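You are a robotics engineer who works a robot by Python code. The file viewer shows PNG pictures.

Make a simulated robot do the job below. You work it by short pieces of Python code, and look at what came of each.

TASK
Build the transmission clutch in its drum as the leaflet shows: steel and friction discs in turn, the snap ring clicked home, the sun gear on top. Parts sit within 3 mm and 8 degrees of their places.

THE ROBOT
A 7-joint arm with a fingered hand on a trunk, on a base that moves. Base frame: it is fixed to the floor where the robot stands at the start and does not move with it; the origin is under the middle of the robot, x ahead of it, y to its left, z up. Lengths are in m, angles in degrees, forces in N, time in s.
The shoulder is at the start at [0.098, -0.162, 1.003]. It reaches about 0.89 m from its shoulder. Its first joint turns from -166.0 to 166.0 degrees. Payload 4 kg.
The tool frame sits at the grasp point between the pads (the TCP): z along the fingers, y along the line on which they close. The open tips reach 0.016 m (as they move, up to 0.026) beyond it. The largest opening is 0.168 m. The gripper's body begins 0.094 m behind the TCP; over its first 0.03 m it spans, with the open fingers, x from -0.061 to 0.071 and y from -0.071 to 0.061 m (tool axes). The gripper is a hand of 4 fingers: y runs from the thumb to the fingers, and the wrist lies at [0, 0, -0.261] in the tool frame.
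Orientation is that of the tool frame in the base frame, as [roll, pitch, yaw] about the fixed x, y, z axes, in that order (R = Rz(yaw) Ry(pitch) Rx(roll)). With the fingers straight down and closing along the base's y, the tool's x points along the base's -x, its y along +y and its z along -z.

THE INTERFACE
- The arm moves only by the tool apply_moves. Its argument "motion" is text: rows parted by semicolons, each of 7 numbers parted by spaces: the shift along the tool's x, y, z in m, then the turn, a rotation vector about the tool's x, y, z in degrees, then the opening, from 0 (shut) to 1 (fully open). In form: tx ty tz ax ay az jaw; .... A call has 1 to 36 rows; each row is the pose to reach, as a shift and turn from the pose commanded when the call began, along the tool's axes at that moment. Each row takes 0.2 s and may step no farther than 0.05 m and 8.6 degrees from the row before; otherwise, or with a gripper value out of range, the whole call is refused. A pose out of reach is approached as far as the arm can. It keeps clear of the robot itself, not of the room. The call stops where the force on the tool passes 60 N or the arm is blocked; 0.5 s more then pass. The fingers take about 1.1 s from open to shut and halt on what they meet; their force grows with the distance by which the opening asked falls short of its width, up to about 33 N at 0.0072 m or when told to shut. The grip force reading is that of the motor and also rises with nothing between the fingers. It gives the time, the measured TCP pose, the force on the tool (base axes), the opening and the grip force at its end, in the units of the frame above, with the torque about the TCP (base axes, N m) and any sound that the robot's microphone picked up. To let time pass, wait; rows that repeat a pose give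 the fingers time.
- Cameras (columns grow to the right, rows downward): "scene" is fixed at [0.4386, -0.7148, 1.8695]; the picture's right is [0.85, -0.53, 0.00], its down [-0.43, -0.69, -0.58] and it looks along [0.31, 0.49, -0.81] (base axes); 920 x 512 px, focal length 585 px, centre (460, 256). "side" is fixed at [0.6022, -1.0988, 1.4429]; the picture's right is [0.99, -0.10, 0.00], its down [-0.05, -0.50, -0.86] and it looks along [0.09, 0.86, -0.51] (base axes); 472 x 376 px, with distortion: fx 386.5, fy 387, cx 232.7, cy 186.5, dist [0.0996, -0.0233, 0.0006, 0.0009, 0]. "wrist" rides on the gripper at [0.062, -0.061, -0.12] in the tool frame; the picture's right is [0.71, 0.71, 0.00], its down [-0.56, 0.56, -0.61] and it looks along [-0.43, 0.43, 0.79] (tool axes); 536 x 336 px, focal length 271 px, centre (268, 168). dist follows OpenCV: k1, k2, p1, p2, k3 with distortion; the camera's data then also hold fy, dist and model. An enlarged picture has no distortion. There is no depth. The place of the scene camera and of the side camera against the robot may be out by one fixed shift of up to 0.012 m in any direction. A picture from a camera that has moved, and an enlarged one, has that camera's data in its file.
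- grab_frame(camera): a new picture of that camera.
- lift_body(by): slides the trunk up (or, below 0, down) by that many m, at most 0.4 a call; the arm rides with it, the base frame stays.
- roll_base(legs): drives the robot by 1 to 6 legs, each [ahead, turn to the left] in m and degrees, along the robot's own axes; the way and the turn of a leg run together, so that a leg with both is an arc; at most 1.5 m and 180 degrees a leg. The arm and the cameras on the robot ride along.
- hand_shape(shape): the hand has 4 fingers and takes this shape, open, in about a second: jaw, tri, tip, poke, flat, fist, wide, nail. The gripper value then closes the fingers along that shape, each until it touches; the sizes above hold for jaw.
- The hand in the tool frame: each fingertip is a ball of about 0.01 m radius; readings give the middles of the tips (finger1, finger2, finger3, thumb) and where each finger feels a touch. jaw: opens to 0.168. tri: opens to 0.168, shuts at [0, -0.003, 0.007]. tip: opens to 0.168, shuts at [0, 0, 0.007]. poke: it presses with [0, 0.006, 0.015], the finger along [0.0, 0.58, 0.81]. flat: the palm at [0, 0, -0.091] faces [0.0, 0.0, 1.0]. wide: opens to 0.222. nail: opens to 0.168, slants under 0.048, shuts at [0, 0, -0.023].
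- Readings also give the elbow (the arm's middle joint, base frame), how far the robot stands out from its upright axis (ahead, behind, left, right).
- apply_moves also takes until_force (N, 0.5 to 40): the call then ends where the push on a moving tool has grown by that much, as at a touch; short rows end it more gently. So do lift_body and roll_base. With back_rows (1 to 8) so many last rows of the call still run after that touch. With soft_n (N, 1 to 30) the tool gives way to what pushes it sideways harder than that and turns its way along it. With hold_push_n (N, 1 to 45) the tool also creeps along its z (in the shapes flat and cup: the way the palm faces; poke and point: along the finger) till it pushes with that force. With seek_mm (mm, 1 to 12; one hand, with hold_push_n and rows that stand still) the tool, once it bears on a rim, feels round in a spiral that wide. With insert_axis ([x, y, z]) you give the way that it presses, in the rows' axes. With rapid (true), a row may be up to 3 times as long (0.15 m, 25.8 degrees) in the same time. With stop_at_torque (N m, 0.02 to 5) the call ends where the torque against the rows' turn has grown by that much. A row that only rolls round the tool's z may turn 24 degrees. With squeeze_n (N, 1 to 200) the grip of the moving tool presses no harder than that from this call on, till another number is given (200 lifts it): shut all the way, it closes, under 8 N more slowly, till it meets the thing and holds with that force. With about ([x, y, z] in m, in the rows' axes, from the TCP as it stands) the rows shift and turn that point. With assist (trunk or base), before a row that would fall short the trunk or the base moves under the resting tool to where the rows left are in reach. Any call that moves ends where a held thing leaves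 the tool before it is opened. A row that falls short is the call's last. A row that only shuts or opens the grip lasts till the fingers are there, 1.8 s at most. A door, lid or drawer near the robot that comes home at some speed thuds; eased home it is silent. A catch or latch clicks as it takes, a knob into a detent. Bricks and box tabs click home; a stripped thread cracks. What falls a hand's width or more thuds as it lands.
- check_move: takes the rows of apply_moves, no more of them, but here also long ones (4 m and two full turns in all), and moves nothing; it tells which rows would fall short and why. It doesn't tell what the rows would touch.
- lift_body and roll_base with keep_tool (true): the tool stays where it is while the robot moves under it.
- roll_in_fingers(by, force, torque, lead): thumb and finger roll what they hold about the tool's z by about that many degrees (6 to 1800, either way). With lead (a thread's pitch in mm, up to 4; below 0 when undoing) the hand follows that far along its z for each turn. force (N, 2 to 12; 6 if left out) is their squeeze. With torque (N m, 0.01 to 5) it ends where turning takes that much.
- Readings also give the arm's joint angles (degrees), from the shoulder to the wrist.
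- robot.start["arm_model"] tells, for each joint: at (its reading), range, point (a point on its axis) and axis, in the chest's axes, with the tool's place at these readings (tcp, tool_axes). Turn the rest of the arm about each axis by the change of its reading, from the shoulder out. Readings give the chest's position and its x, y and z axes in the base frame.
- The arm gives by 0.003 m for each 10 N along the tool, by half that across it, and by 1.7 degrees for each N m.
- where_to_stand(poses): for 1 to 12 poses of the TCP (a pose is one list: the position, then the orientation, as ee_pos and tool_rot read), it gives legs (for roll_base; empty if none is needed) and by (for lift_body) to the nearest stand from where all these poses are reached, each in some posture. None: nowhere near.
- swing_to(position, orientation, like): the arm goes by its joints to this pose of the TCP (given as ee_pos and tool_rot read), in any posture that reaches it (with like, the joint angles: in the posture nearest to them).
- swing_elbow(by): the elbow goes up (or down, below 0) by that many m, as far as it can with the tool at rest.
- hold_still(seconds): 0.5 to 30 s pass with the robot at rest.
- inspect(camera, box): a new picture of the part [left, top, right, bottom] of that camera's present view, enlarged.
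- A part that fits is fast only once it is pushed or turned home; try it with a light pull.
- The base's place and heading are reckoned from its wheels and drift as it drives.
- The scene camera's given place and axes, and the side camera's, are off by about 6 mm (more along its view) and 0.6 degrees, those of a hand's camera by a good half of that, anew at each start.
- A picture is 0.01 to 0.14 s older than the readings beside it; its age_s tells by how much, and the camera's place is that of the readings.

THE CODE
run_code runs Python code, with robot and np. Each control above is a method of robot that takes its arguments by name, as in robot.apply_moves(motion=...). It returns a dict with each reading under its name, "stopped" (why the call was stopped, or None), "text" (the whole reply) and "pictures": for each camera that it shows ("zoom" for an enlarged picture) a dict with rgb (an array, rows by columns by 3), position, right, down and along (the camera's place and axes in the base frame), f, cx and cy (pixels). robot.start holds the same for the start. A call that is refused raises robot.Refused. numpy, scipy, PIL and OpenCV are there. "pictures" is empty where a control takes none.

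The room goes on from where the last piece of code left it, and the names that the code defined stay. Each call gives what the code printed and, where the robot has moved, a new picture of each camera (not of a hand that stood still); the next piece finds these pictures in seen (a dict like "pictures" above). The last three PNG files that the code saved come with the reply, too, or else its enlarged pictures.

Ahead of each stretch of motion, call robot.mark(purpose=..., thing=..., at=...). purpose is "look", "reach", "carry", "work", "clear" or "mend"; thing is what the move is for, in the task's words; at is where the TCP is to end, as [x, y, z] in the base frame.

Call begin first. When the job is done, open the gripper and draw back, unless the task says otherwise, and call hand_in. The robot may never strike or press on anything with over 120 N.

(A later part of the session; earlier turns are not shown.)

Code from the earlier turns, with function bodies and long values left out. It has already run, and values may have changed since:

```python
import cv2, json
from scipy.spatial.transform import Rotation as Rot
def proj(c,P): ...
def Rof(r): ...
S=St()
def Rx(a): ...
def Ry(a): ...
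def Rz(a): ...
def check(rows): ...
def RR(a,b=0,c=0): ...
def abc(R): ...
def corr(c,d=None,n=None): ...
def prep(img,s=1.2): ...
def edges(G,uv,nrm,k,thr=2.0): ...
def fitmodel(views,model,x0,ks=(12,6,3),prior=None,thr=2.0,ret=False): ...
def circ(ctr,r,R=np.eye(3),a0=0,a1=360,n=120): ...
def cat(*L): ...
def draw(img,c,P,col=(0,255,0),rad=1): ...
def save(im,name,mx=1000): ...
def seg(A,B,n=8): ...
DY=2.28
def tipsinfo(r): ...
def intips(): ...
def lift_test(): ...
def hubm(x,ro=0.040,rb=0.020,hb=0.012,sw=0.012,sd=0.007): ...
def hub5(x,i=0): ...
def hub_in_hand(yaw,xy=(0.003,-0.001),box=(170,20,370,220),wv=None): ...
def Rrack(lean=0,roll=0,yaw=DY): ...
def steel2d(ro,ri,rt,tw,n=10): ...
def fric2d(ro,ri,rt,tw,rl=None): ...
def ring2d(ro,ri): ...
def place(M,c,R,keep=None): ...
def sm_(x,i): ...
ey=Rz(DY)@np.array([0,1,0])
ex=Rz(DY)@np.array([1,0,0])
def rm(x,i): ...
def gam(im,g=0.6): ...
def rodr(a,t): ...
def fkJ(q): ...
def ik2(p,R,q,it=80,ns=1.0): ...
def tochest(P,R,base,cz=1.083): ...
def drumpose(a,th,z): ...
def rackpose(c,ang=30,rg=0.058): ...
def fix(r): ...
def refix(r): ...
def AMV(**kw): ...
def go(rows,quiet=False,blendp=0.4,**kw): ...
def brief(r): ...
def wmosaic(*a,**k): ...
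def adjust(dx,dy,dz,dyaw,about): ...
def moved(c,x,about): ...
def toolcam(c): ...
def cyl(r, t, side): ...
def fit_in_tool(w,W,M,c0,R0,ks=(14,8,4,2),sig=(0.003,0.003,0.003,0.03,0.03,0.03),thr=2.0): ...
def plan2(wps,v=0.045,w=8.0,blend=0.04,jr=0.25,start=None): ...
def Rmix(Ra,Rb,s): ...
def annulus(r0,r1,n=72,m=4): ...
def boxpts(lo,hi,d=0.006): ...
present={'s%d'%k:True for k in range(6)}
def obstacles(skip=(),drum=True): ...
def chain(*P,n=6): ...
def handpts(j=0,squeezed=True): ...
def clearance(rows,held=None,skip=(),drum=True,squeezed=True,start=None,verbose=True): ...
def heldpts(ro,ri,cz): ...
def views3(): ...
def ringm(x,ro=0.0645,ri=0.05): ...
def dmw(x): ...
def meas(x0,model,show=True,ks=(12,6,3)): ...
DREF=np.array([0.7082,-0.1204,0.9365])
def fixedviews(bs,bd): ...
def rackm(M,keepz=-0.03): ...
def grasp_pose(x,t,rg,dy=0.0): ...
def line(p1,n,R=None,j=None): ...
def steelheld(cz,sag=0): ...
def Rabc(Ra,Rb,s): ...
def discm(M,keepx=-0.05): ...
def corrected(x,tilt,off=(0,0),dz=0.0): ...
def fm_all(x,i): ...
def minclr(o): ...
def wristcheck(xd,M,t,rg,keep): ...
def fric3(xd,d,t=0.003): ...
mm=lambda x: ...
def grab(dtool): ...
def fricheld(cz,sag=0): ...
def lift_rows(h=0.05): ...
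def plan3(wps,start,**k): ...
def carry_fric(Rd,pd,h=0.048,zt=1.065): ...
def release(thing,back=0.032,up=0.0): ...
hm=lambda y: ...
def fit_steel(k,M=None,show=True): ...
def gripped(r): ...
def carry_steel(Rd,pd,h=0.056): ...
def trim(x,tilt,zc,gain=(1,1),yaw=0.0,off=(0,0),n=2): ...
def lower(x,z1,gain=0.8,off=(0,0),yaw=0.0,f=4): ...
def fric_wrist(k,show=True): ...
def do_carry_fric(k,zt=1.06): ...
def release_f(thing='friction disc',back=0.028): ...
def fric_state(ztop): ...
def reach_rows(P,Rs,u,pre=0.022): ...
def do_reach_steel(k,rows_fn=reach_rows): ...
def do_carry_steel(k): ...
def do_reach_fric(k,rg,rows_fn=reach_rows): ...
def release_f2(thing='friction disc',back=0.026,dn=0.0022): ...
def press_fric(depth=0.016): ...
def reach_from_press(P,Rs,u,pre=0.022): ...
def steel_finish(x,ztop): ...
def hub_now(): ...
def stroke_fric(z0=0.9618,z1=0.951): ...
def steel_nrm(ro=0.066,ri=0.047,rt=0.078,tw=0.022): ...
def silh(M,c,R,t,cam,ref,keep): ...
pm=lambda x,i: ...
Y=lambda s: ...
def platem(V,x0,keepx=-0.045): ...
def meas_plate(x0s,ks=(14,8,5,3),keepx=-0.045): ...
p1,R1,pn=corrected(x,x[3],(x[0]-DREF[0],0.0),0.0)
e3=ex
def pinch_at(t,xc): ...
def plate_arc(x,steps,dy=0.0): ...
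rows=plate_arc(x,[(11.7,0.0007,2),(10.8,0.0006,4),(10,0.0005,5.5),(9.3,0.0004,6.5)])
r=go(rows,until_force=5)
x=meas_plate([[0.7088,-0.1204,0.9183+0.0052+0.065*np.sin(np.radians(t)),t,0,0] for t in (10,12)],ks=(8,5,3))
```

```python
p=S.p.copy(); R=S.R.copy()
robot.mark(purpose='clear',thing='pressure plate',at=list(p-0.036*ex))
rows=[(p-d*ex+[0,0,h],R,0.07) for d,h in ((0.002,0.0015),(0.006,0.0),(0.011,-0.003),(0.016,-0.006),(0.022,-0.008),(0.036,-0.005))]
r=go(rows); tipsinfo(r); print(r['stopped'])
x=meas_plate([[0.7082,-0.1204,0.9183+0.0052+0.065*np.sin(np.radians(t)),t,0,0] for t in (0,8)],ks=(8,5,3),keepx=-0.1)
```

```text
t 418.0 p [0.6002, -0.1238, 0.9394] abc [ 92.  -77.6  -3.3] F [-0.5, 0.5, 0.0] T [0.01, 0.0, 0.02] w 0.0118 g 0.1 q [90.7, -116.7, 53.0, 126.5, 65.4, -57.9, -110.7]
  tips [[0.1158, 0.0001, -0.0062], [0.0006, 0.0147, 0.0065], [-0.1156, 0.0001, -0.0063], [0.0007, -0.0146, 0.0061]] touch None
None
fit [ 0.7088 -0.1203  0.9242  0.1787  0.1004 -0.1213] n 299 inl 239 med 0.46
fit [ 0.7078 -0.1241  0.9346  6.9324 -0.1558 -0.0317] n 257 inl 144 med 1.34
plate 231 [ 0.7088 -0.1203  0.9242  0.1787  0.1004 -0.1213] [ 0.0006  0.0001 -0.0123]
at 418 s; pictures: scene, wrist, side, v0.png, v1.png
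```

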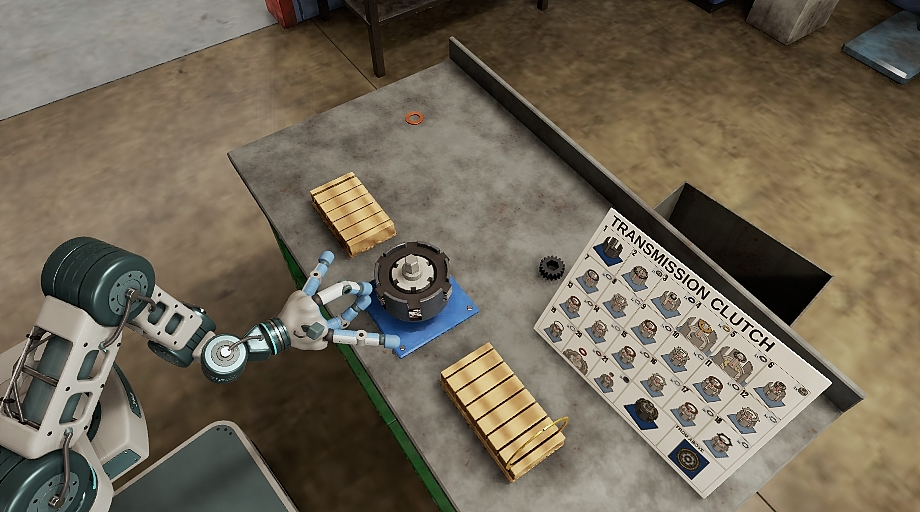

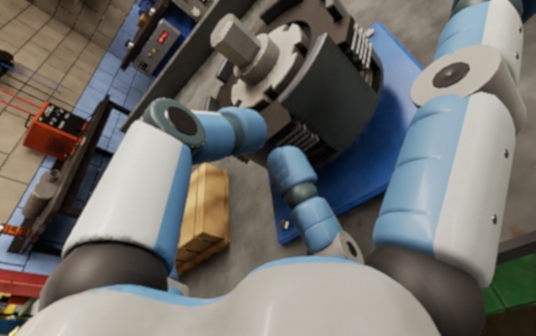

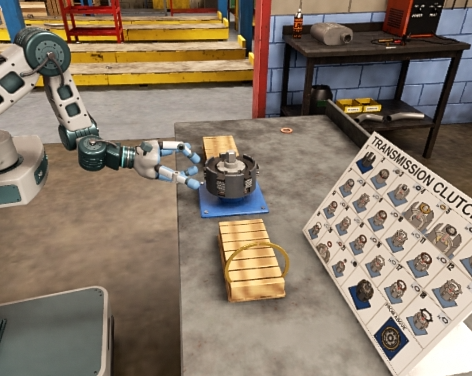

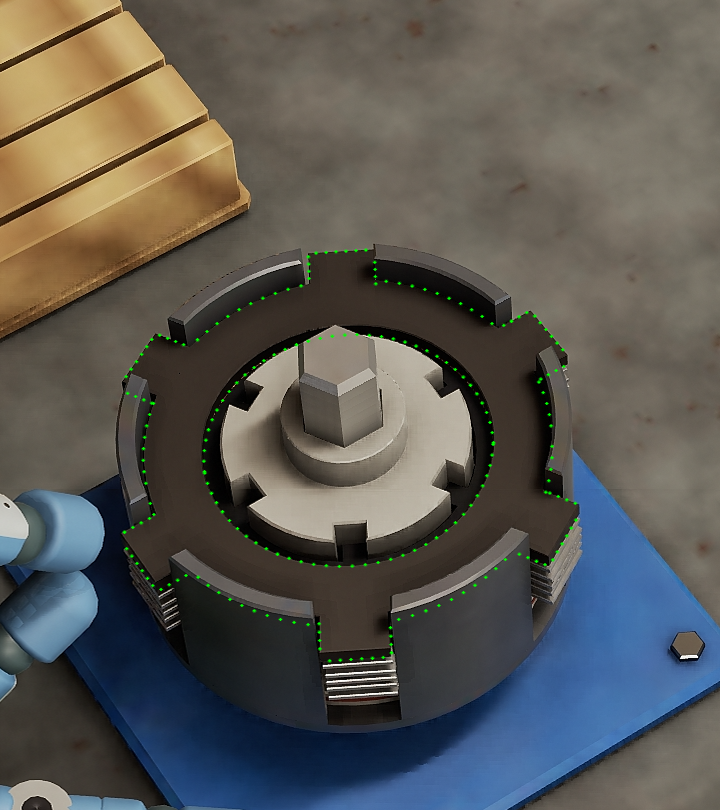

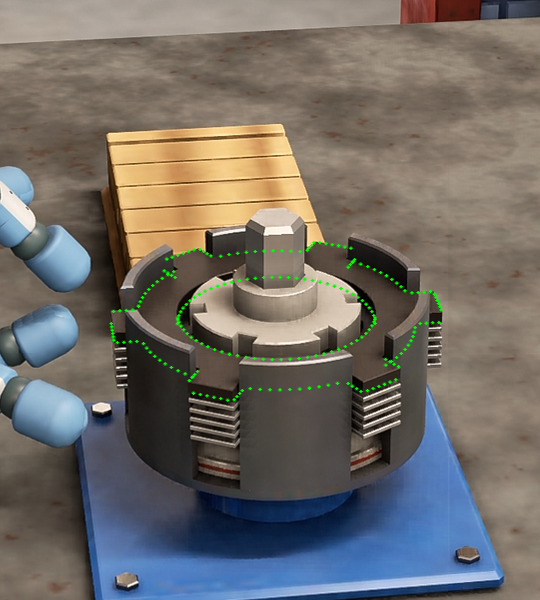

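```python
Vs=fixedviews((480,395,590,500),(210,225,305,310)); GS=[(prep(w),c) for w,c in Vs]
def snap2d(ro=0.066,ri=0.059,g=0.004):
    a=np.degrees(g/2/0.0625)
    Po,To=circ([0,0,0],ro,a0=90+a+2,a1=450-a-1,n=120); Pi,Ti=circ([0,0,0],ri,a0=90+a+2,a1=450-a-1,n=120)
    E=[seg([s*g/2,ri,0],[s*g/2,ro,0],4) for s in (-1,1)]
    P,T=cat((Po,To),(Pi,Ti),*E); N=np.vstack([Po/ro,-Pi/ri,np.tile([1.,0,0],(4,1)),np.tile([-1.,0,0],(4,1))])
    return P,T,N
x0=np.r_[0.7238,-0.508,0.895,0,0,0,0.003,0.066,0.059,0.004]; ref3=(x0[:3],Rrack()); K0=snap2d()[0][:,1]>-0.022
sm3=lambda x,i:silh(snap2d(x[7],x[8],x[9]),x[:3],Rrack(x[3],x[4],DY+x[5]),x[6],Vs[i][1],ref3,lambda P:K0)
xs3=fitmodel(GS,sm3,x0,ks=(10,6,3),prior=lambda x:(x-x0)/np.array([.003,.003,.003,2,3,.5,.001,.001,.001,.002]))
for i,(w,c) in enumerate(Vs): save(draw(w,c,sm3(xs3,i)[0]),'v%d.png'%i)
wl,cl=wmosaic(660,432,716,488,cam='scene'); a=cv2.resize(wl,None,fx=2.2,fy=2.2,interpolation=cv2.INTER_CUBIC)
wl,cl=wmosaic(362,306,418,362,cam='side'); b=cv2.resize(wl,None,fx=2.2,fy=2.2,interpolation=cv2.INTER_CUBIC); save(np.hstack([a,b]),'v2.png',1500)
base=(0.004,-0.0928,9.4); cz=S.r['chest position'][2]; print(cz)
for az in (122.3,132.3,142.3,152.3):
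  for th in (10,18):
    R=RR(az-90,-(90-th)); P=np.array([*DREF[:2],0.955])-0.067*np.array([*R[:2,2]/np.linalg.norm(R[:2,2]),0])
    Pc,Rc=tochest(P,R,base,cz); out=[]
    for q in ([64,-90,29,130,58,-51,-122],[36,-80,40,76,31,41,-68],[40,-90,60,90,60,40,-60],[80,-60,35,82,-10,35,-100],[30,-100,60,100,80,-20,-90]):
        q,e,mg=ik2(Pc,Rc,q); out.append((round(e,3),round(mg),q.round().astype(int).tolist()))
    print(az,th,sorted(out,key=lambda o:(o[0],-o[1]))[:3])
```

```text
fit [ 0.7248 -0.5045  0.8909  1.7489  0.2499 -0.094  -0.0015  0.0666  0.0591  0.0038] n 279 inl 229 med 0.48
1.1089
122.3 10 [(np.float64(0.0), 4, [-34, 12, 63, 96, 80, 2, -111]), (np.float64(0.0), 4, [-36, 15, 63, 95, 80, 1, -112]), (np.float64(0.0), 4, [-36, 16, 63, 95, 80, 1, -112])]
122.3 18 [(np.float64(0.0), 10, [-23, -1, 54, 103, 74, 8, -112]), (np.float64(0.0), 10, [-25, 1, 54, 103, 74, 8, -112]), (np.float64(0.0), 10, [-25, 1, 54, 103, 74, 8, -112])]
132.3 10 [(np.float64(0.0), 4, [-7, -27, 58, 116, 80, 3, -96]), (np.float64(0.0), 4, [-9, -25, 57, 117, 80, 2, -96]), (np.float64(0.0), 4, [-9, -25, 57, 117, 80, 2, -96])]
132.3 18 [(np.float64(0.0), 11, [-2, -33, 49, 119, 73, 6, -102]), (np.float64(0.0), 11, [-3, -31, 48, 119, 73, 5, -102]), (np.float64(0.0), 11, [-3, -31, 48, 119, 73, 5, -102])]
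142.3 10 [(np.float64(0.0), 4, [17, -61, 56, 122, 80, 2, -91]), (np.float64(0.0), 4, [16, -61, 56, 123, 80, 2, -91]), (np.float64(0.0), 4, [16, -61, 56, 123, 80, 2, -91])]
142.3 18 [(np.float64(0.0), 12, [19, -62, 47, 124, 72, 3, -98]), (np.float64(0.0), 12, [19, -62, 47, 124, 72, 3, -98]), (np.float64(0.0), 12, [19, -62, 47, 124, 72, 3, -98])]
152.3 10 [(np.float64(0.0), 4, [36, -84, 56, 124, 80, -5, -91]), (np.float64(0.0), 4, [36, -84, 56, 124, 80, -5, -91]), (np.float64(0.0), 4, [36, -84, 56, 124, 80, -5, -91])]
152.3 18 [(np.float64(0.0), 13, [37, -82, 46, 127, 71, -5, -99]), (np.float64(0.0), 13, [37, -82, 46, 127, 71, -5, -99]), (np.float64(0.0), 13, [37, -82, 46, 127, 71, -5, -99])]
at 418 s; pictures: v0.png, v1.png, v2.png
```

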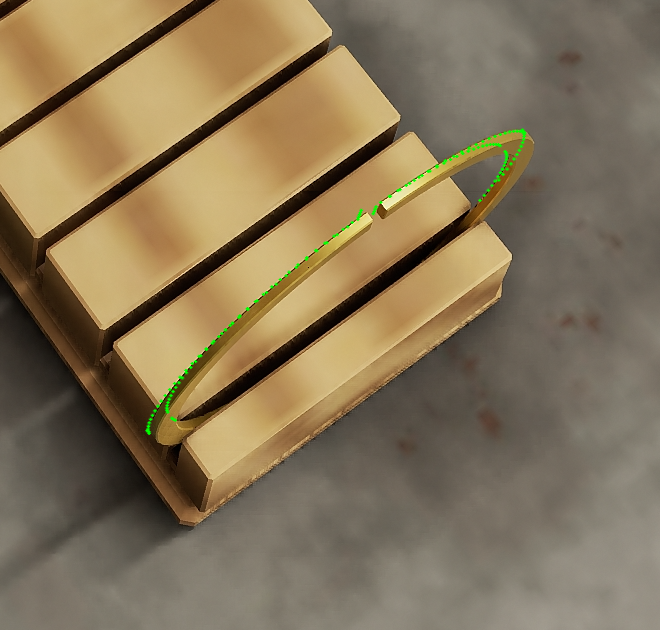

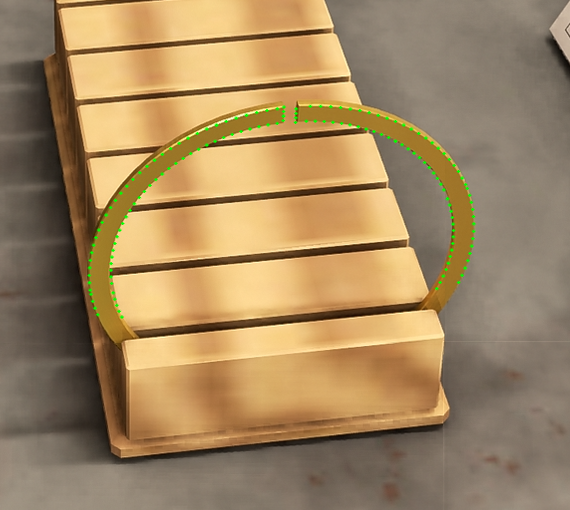

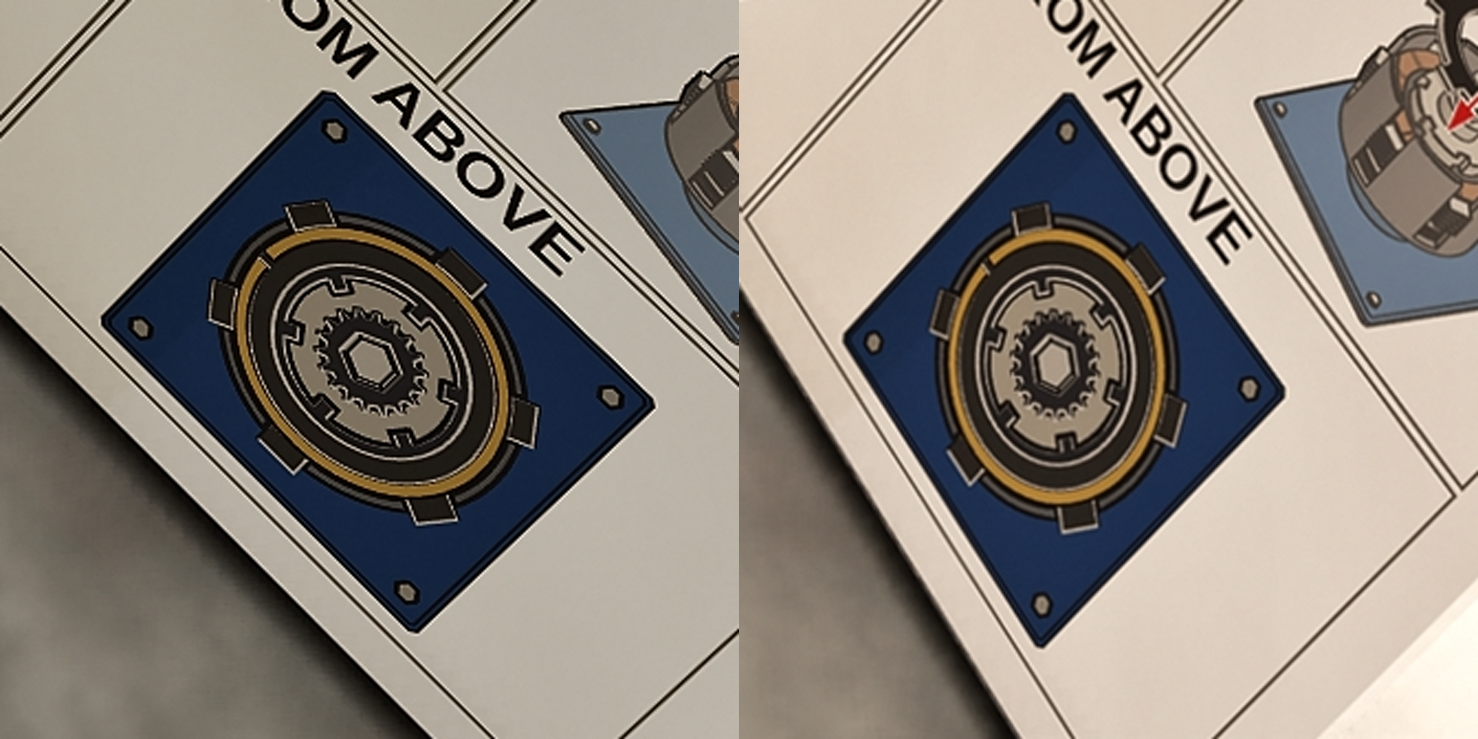

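```python
best=None
for y0,z0 in ((-0.5085,0.8955),(-0.510,0.897),(-0.507,0.894)):
    x0=np.r_[0.7238,y0,z0,0,0,0,0.0035,0.066,0.059,0.004]
    xx=fitmodel(GS,sm3,x0,ks=(5,3,2),prior=lambda x:(x-x0)/np.array([.003,.003,.003,1,1,.3,.0003,.0002,.0002,.001]),thr=1.0)
    if best is None: best=xx
xs3=best
ims=[cv2.resize(draw(cv2.resize(w,None,fx=2,fy=2,interpolation=cv2.INTER_CUBIC),dict(c,f=c['f']*2,cx=c['cx']*2,cy=c['cy']*2),sm3(xs3,i)[0]),None,fx=1,fy=1) for i,(w,c) in enumerate(Vs)]
save(ims[0][200:1000,220:1140],'v0.png'); save(ims[1][150:780,130:1020],'v1.png')
```

```text
fit [ 0.7244 -0.5084  0.894   1.1183  0.0679 -0.5114  0.0023  0.0659  0.0588  0.0044] n 253 inl 227 med 0.46
fit [ 0.7242 -0.5094  0.8947  1.2514  0.0359  0.0181  0.0025  0.0659  0.0589  0.0045] n 287 inl 264 med 0.33
fit [ 0.725  -0.5047  0.8909  1.6466  0.0561 -0.3784  0.0022  0.0663  0.0592  0.0042] n 214 inl 195 med 0.27
at 418 s; pictures: v0.png, v1.png
```

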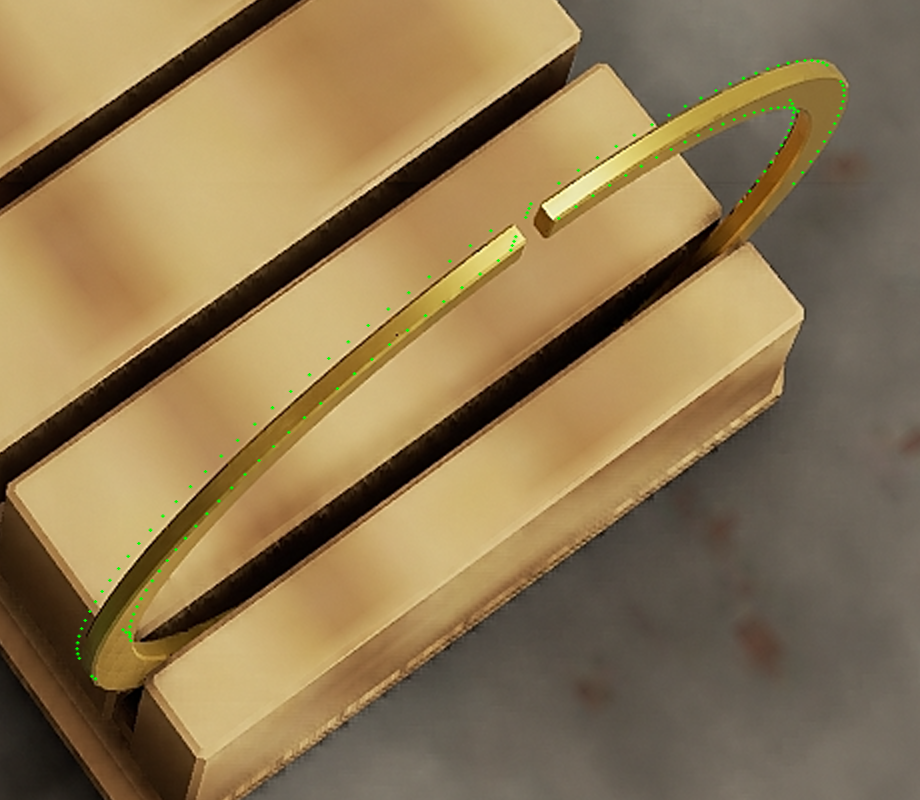

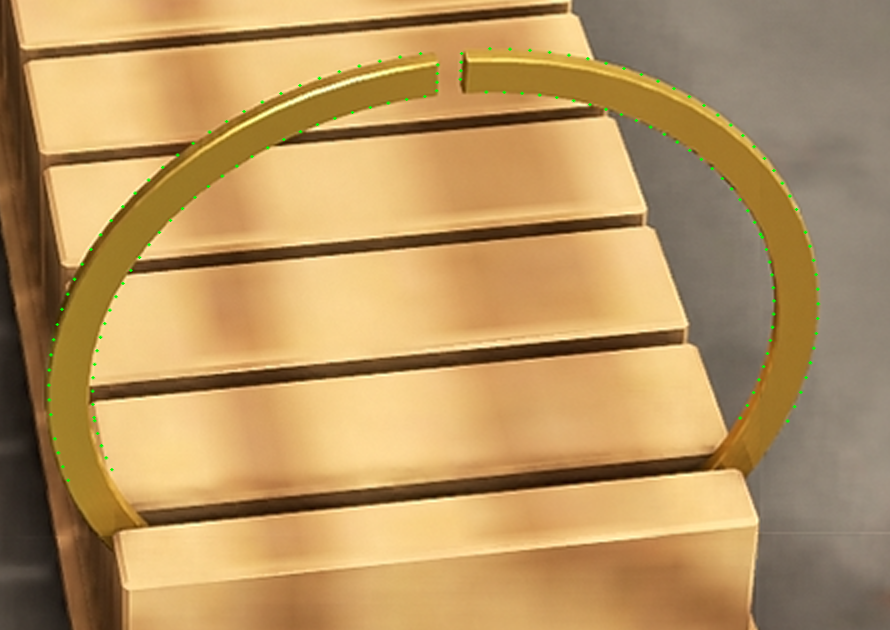

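```python
xsn2=np.array([0.7242,-0.5094,0.8947,1.25,0.03,0.0]); SNAP=xsn2[:3]+ey*0.001
P,Rs,u=grasp_pose(xsn2,0.0025,0.0682,0.0); print(P,abc(Rs))
rows=reach_rows(P,Rs,u,0.02); rows=[(p,R,0.07) for p,R,j in rows]
o=clearance(rows,squeezed=False,verbose=False); ck=check(rows); print(minclr(o),ck)
# dry run of the later carry
Rn=RR(122.28-90+1.5,-74); uz=np.array([np.cos(np.radians(122.28)),np.sin(np.radians(122.28)),0]); pn_=np.array([*DREF[:2],0.985])+0.065*uz
print(check(rows[::2]+[(P,Rs,0),(P+[0,0,0.06],Rs,0),(np.array([0.68,-0.4,1.05]),Rmix(Rs,Rn,0.3),0),(np.array([0.67,-0.25,1.06]),Rmix(Rs,Rn,0.65),0),(np.array([0.67,-0.11,1.05]),Rmix(Rs,Rn,0.95),0),(pn_,Rn,0),(pn_-[0,0,0.035],Rn,0),(pn_-[0,0,0.035]+0.03*uz,Rn,0)]))
if ck.startswith('every') and min(minclr(o))>5:
    robot.mark(purpose='reach',thing='snap ring',at=list(P))
    r=go(rows); tipsinfo(r)
    SN=snap2d(0.066,0.059,0.0045)
    def snap_wrist():
        ww,cw=wmosaic(170,0,370,190,k=4); cwc=corr(cw); Rt=Rof(S.r); ref=(xsn2[:3],Rrack(*xsn2[3:5]))
        mw=lambda d:silh(SN,xsn2[:3]+Rt@d,ref[1],0.0025,cwc,ref,lambda P:(P[:,1]>-0.025)&(P[:,0]<-0.035))
        dw=fitmodel([(prep(ww),cwc)],lambda x,i:mw(x),np.array([-0.001,-0.002,0]),ks=(12,6,3),prior=lambda x:(x-[-0.001,-0.002,0])/np.array([.0005,.002,.0005]))
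        save(draw(draw(ww,cwc,mw(dw*0)[0],(255,0,0)),cwc,mw(dw)[0]),'v2.png'); return dw
    dw=snap_wrist(); d0=Rof(r).T@(P-np.array(r['ee_pos'])); print('reading',d0,'cmd',Rof(r).T@(P-S.p),'wrist',d0+dw)
```

```text
[ 0.6901 -0.5108  0.9538] [  2.28   1.25 -30.03]
[21, 22, 25, 32, 45, 64, 81, 95, 97, 100, 90, 61, 38, 22, 10] every row is in reach
fingertips at the last pose, as now bent (base frame): [[0.577, -0.514, 0.917], [0.683, -0.497, 0.965], [0.778, -0.509, 1.033], [0.684, -0.525, 0.964]]
every row is in reach
fingertips at the last pose, as now bent (base frame): [[0.558, -0.1, 0.951], [0.658, -0.042, 0.934], [0.75, 0.029, 0.951], [0.663, -0.048, 0.961]]
t 421.6 p [0.6797, -0.5131, 0.9707] abc [  2.2   1.4 -29.7] F [-0.5, -0.1, 0.1] T [0.0, 0.0, -0.02] w 0.0131 g 0.0 q [70.9, -21.6, 51.5, 55.5, -30.4, 46.5, -104.7]
  tips [[0.1236, -0.0009, -0.013], [0.0005, 0.0159, 0.006], [-0.1239, 0.0002, -0.0133], [-0.0004, -0.0163, 0.0049]] touch None
fit [-0.0008 -0.0013 -0.0003] n 55 inl 54 med 0.43
reading [-0.0007  0.0015  0.0199] cmd [-0.0003  0.0006  0.02  ] wrist [-0.0015  0.0002  0.0196]
at 422 s; pictures: scene, wrist, side, v2.png
```

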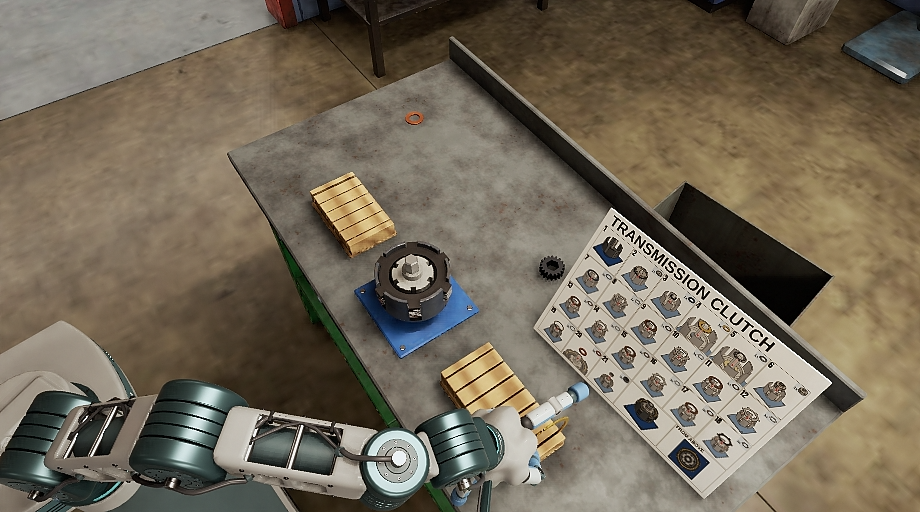

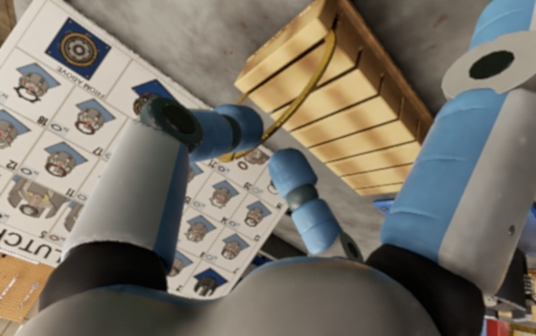

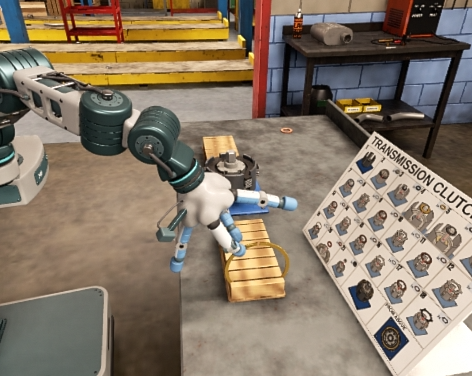

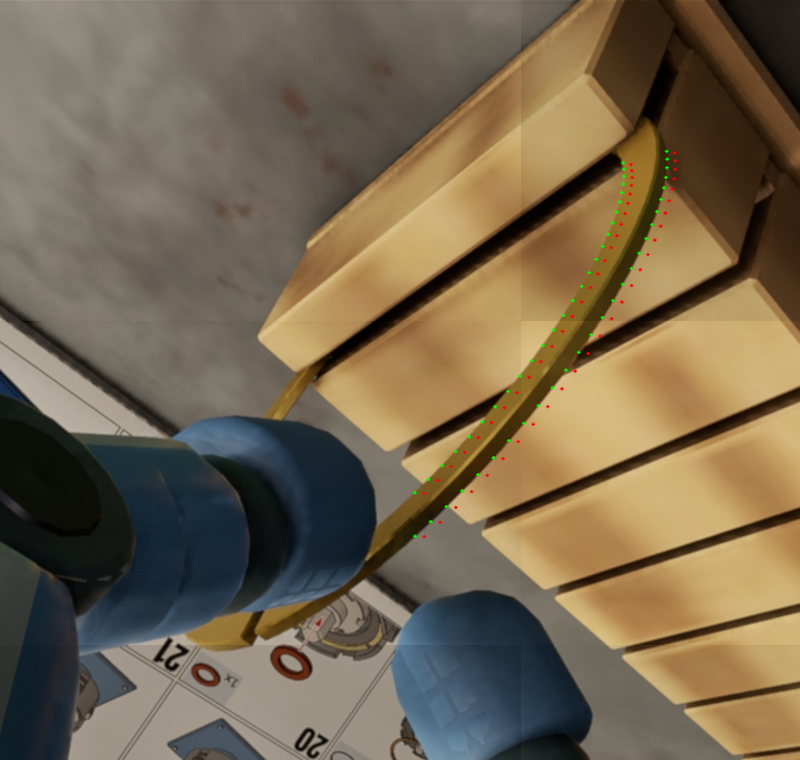

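```python
r=go(line(S.p+Rof(S.r)@[-0.0004,0.0006,0.0198],5),until_force=3.5); tipsinfo(r); print(r['stopped'])
dw=snap_wrist(); d0=Rof(r).T@(P-np.array(r['ee_pos'])); print('reading',d0,'cmd',Rof(r).T@(P-S.p),'wrist',d0+dw)
if not r['stopped'] and abs(d0[2])<0.0022 and abs((d0+dw)[2])<0.0022:
    r=go([(S.p,S.R,0.0)],squeeze_n=200); tipsinfo(r)
    ww,cw=wmosaic(180,20,380,220,k=4); save(ww,'v1.png')
```

```text
t 423.1 p [0.6896, -0.5099, 0.9532] abc [  2.1   1.2 -29.8] F [0.3, -0.3, 0.0] T [0.0, -0.01, 0.0] w 0.0131 g 0.1 q [69.9, -21.5, 53.8, 54.9, -28.9, 44.8, -105.7]
  tips [[0.1236, -0.0009, -0.013], [0.0005, 0.0159, 0.006], [-0.1239, 0.0002, -0.0133], [-0.0004, -0.0163, 0.0049]] touch None
None
fit [-0.0006 -0.0023 -0.0006] n 56 inl 54 med 0.45
reading [-0.0007 -0.0009 -0.0003] cmd [-0.0002 -0.0004 -0.    ] wrist [-0.0013 -0.0032 -0.0009]
t 424.7 p [0.6896, -0.51, 0.9535] abc [  2.1   1.2 -29.8] F [0.3, 0.5, 0.3] T [-0.03, 0.03, 0.0] w 0.0011 g 33.5 q [69.8, -21.4, 53.8, 54.8, -28.9, 44.9, -105.7]
  extra {'mean force': [-0.17, -0.06, 0.1]}
  tips [[0.1104, 0.0009, -0.0022], [0.0, 0.0076, 0.0067], [-0.1105, 0.0007, -0.0028], [0.0007, -0.0057, 0.0044]] touch [None, [0.0006, 0.0034, 0.0048], None, [-0.0004, 0.0003, 0.0048]]
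at 425 s; pictures: scene, wrist, side, v2.png, v1.png
```

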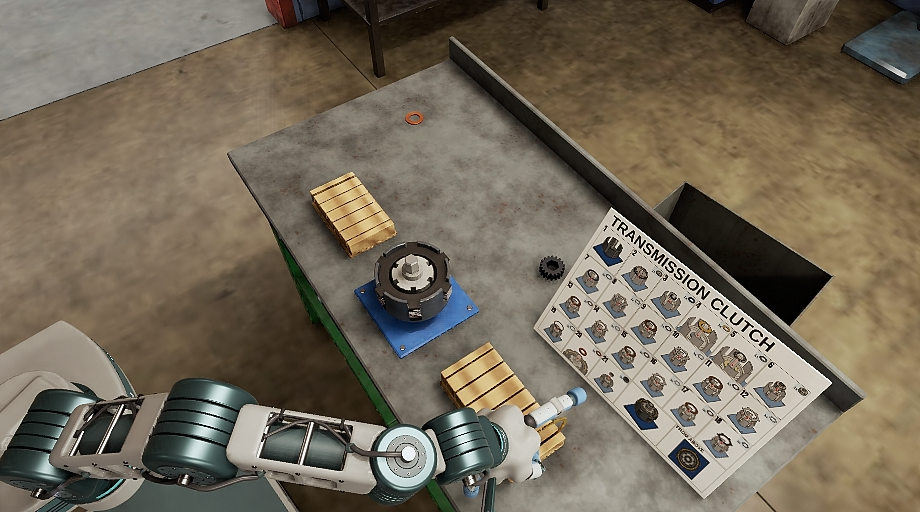

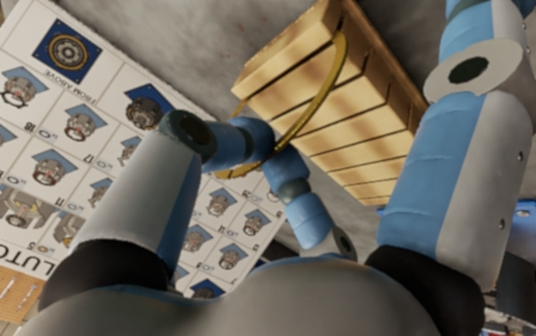

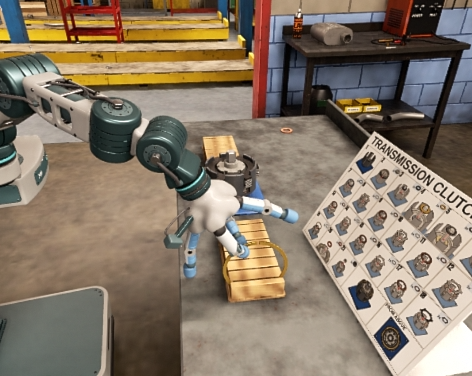

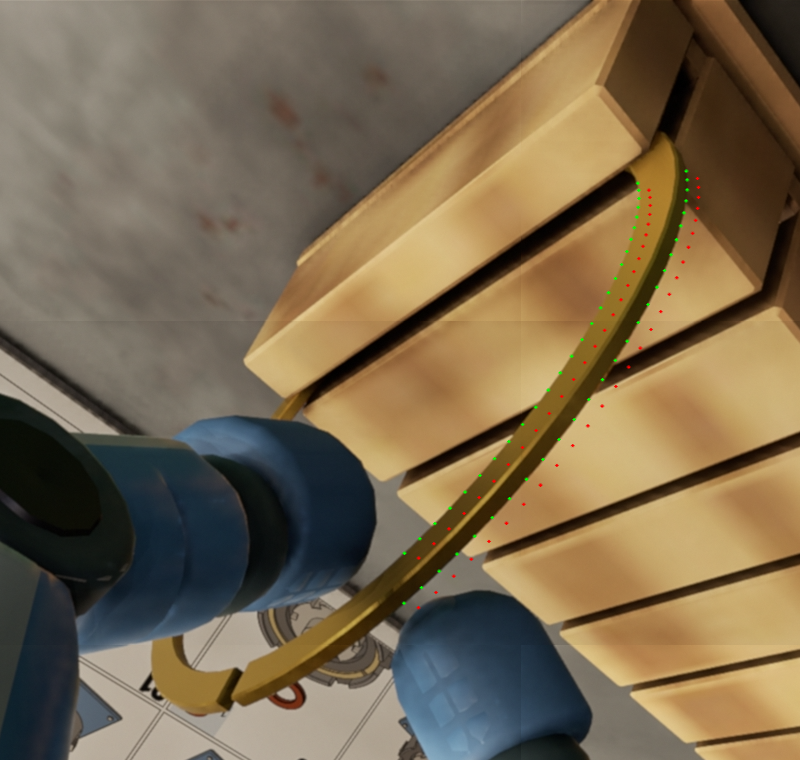

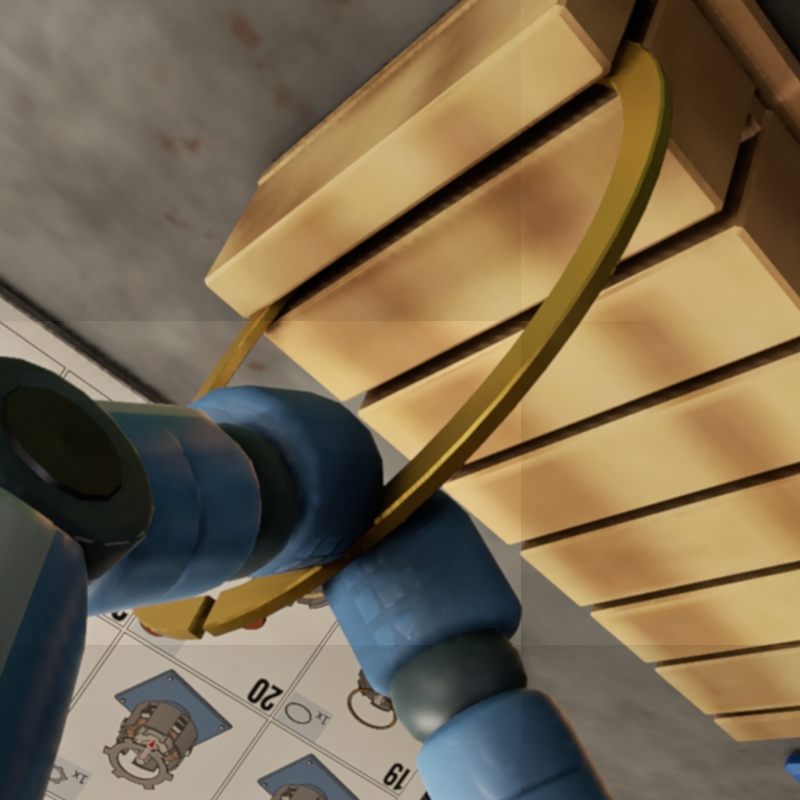

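```python
present['snap']=False
AZ=122.28; uz=np.array([np.cos(np.radians(AZ)),np.sin(np.radians(AZ)),0]); DYs=AZ-180
Rn=RR(AZ-90+1.5,-77); pn_=np.array([*DREF[:2],0.988])+0.0665*uz
L=lift_rows(0.048); p,R,_=L[-1]
wp=[([p[0]-0.004,p[1]+0.03,1.03],Rmix(R,Rn,0.2),0),([0.678,-0.32,1.058],Rmix(R,Rn,0.6),0),([0.672,-0.14,1.058],Rmix(R,Rn,0.92),0),(pn_+[0,-0.004,0.042],Rn,0),(pn_,Rn,0)]
rows=L+plan3(wp,L[-1],blend=0.04,v=0.042)
held=(annulus(0.059,0.066,m=2)[:,[0,2,1]]+[0,0,0.0675])@Rx(-3).T
o=clearance(rows,held,verbose=False); ck=check(rows); print(minclr(o),ck)
def snapm(V,x0,keep):
    Rf=lambda x:Rz(DYs)@Ry(x[3])@Rx(x[4])@Rz(x[5]+60)     # model gap (90 deg) -> world 92.3 deg
    ref=(np.array(x0[:3]),Rf(x0))
    return lambda x,i:silh(SN,x[:3],Rf(x),0.0025,V[i][1],ref,keep)
def meas_snap(x0s,ks=(14,8,5,3),keep=lambda P:np.abs(np.degrees(np.arctan2(P[:,1],P[:,0]))-122)>20):
    V=fixedviews((355,200,475,335),(185,115,275,215)); G=[(prep(w),c) for w,c in V]; best=None
    for x0 in x0s:
        m=snapm(V,x0,keep); x=fitmodel(G,m,x0,ks=ks,prior=lambda x:[(x[5]-x0[5])/3]); sc=0
        for i,(g,c) in enumerate(G):
            P,T=m(x,i); uv=proj(c,P); dd=proj(c,P+T*1e-4)-uv; dd/=np.linalg.norm(dd,axis=1)[:,None]; n=np.c_[-dd[:,1],dd[:,0]]
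            e,ok=edges(g,uv,n,3); sc+=(ok&(np.linalg.norm(e-uv,axis=1)<1.2)).sum()
        if best is None or sc>best[0]: best=(sc,x,m)
    sc,x,m=best
    for i,(w,c) in enumerate(V): save(draw(w,c,m(x,i)[0]),'v%d.png'%i)
    print('snap',sc,x,x[:3]-DREF); return x
if ck.startswith('every') and min(minclr(o)[4:])>8:
    robot.mark(purpose='carry',thing='snap ring',at=list(pn_-[0,0,0.033]))
    r=go(rows); tipsinfo(r)
    x=meas_snap([[0.708,-0.1204,0.988-0.067*np.sin(np.radians(t)),t,0,0] for t in (13,17,21)])
```

```text
[0, 0, 0, 4, 14, 21, 33, 47, 60, 74, 90, 103, 87, 69, 61, 55, 48, 28, 15] every row is in reach
fingertips at the last pose, as now bent (base frame): [[0.58, -0.124, 0.988], [0.674, -0.067, 0.978], [0.762, -0.001, 0.988], [0.676, -0.069, 0.992]]
t 429.0 p [0.672, -0.0663, 0.9877] abc [ 34.3 -77.1   0.4] F [0.6, -0.8, 0.0] T [-0.04, -0.02, -0.04] w 0.0009 g 33.2 q [3.8, -41.4, 54.9, 100.1, 83.4, 17.0, -112.6]
  tips [[0.0972, -0.0008, 0.0049], [0.0, 0.0076, 0.0067], [-0.097, -0.0003, 0.005], [0.0004, -0.0033, 0.0034]] touch None
fit [ 0.7082 -0.122   0.9763 12.5628  0.2336 -2.8894] n 150 inl 93 med 1.12
fit [ 0.7075 -0.1182  0.9662 18.1023  3.1986 -4.0143] n 166 inl 103 med 1.19
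fit [ 0.7082 -0.1139  0.9595 20.4148  0.5179 -6.1406] n 173 inl 104 med 1.2
snap 92 [ 0.7075 -0.1182  0.9662 18.1023  3.1986 -4.0143] [-0.0007  0.0022  0.0297]
at 429 s; pictures: scene, wrist, side, v0.png, v1.png
```

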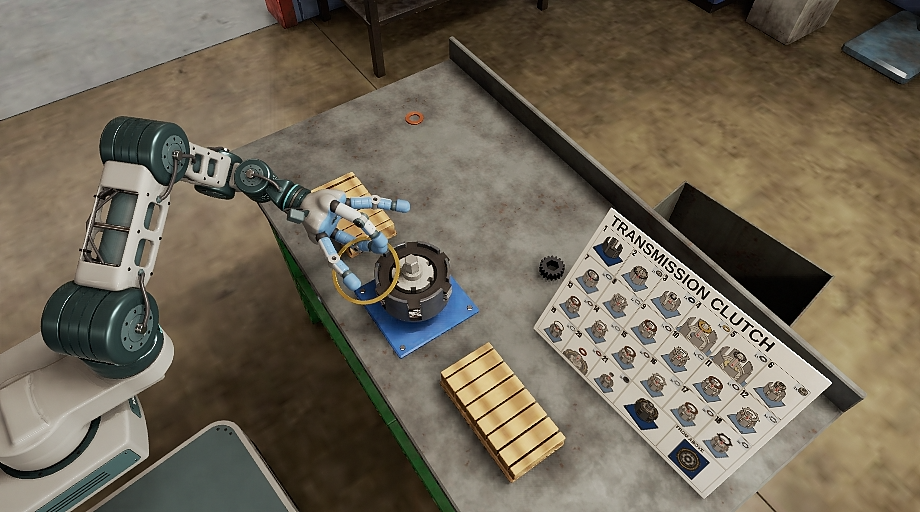

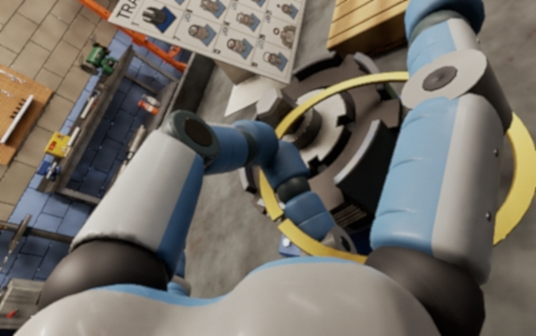

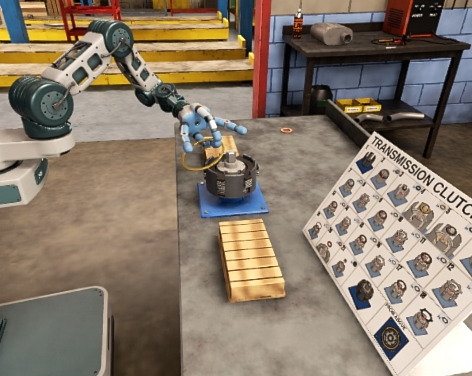

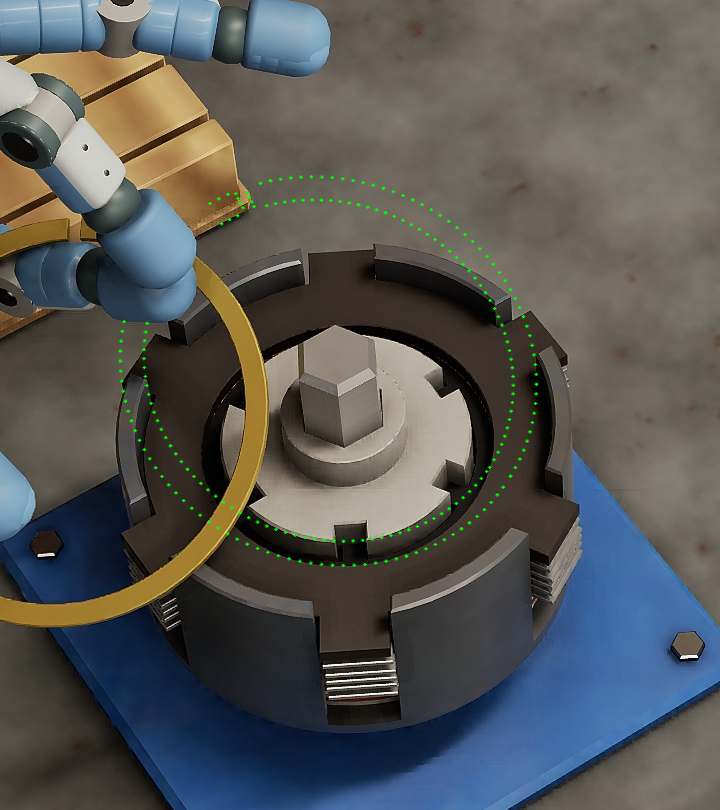

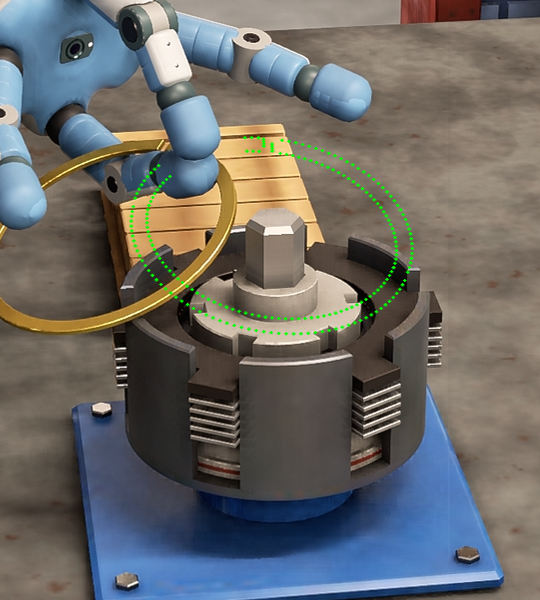

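```python
print(S.r['text'])
Vm=fixedviews((305,190,435,320),(160,115,260,200)); ww,cw=wmosaic(200,40,536,290,k=3); cwc=corr(cw)
save(Vm[0][0],'v0.png'); save(cv2.resize(Vm[1][0],None,fx=1.6,fy=1.6,interpolation=cv2.INTER_CUBIC),'v1.png'); save(ww,'v2.png')
```

```text
clock: 429.0
ee_pos: [0.672, -0.0663, 0.9877]
tool_rot: [-102.9, -0.1, -146.1]
wrist_force: [0.6, -0.8, 0.0]
ft_torque: [-0.04, -0.02, -0.04]
gripper_width: 0.0009
grip_force: 33.2
shape: tip
fingertips: [[0.0972, -0.0008, 0.0049], [0.0, 0.0076, 0.0067], [-0.097, -0.0003, 0.005], [0.0004, -0.0033, 0.0034]]
joint angles: [3.8, -41.4, 54.9, 100.1, 83.4, 17.0, -112.6]
elbow: [0.3883, 0.1047, 1.2332]
joints allow a turn about the tool's z of: [280.0, -60.0]
trunk travel left (down, up): [-0.592, -0.003]
robot x, y, heading: [0.0022, -0.0961, 9.4]
stands out: [0.768, 0.261, 0.269, 0.267]
chest position: [0.0052, -0.0918, 1.1089]
chest axes: [[0.9871, 0.1603, 0.0], [-0.1603, 0.9871, -0.0001], [0.0, 0.0001, 1.0]]
at 429 s; pictures: v0.png, v1.png, v2.png
```

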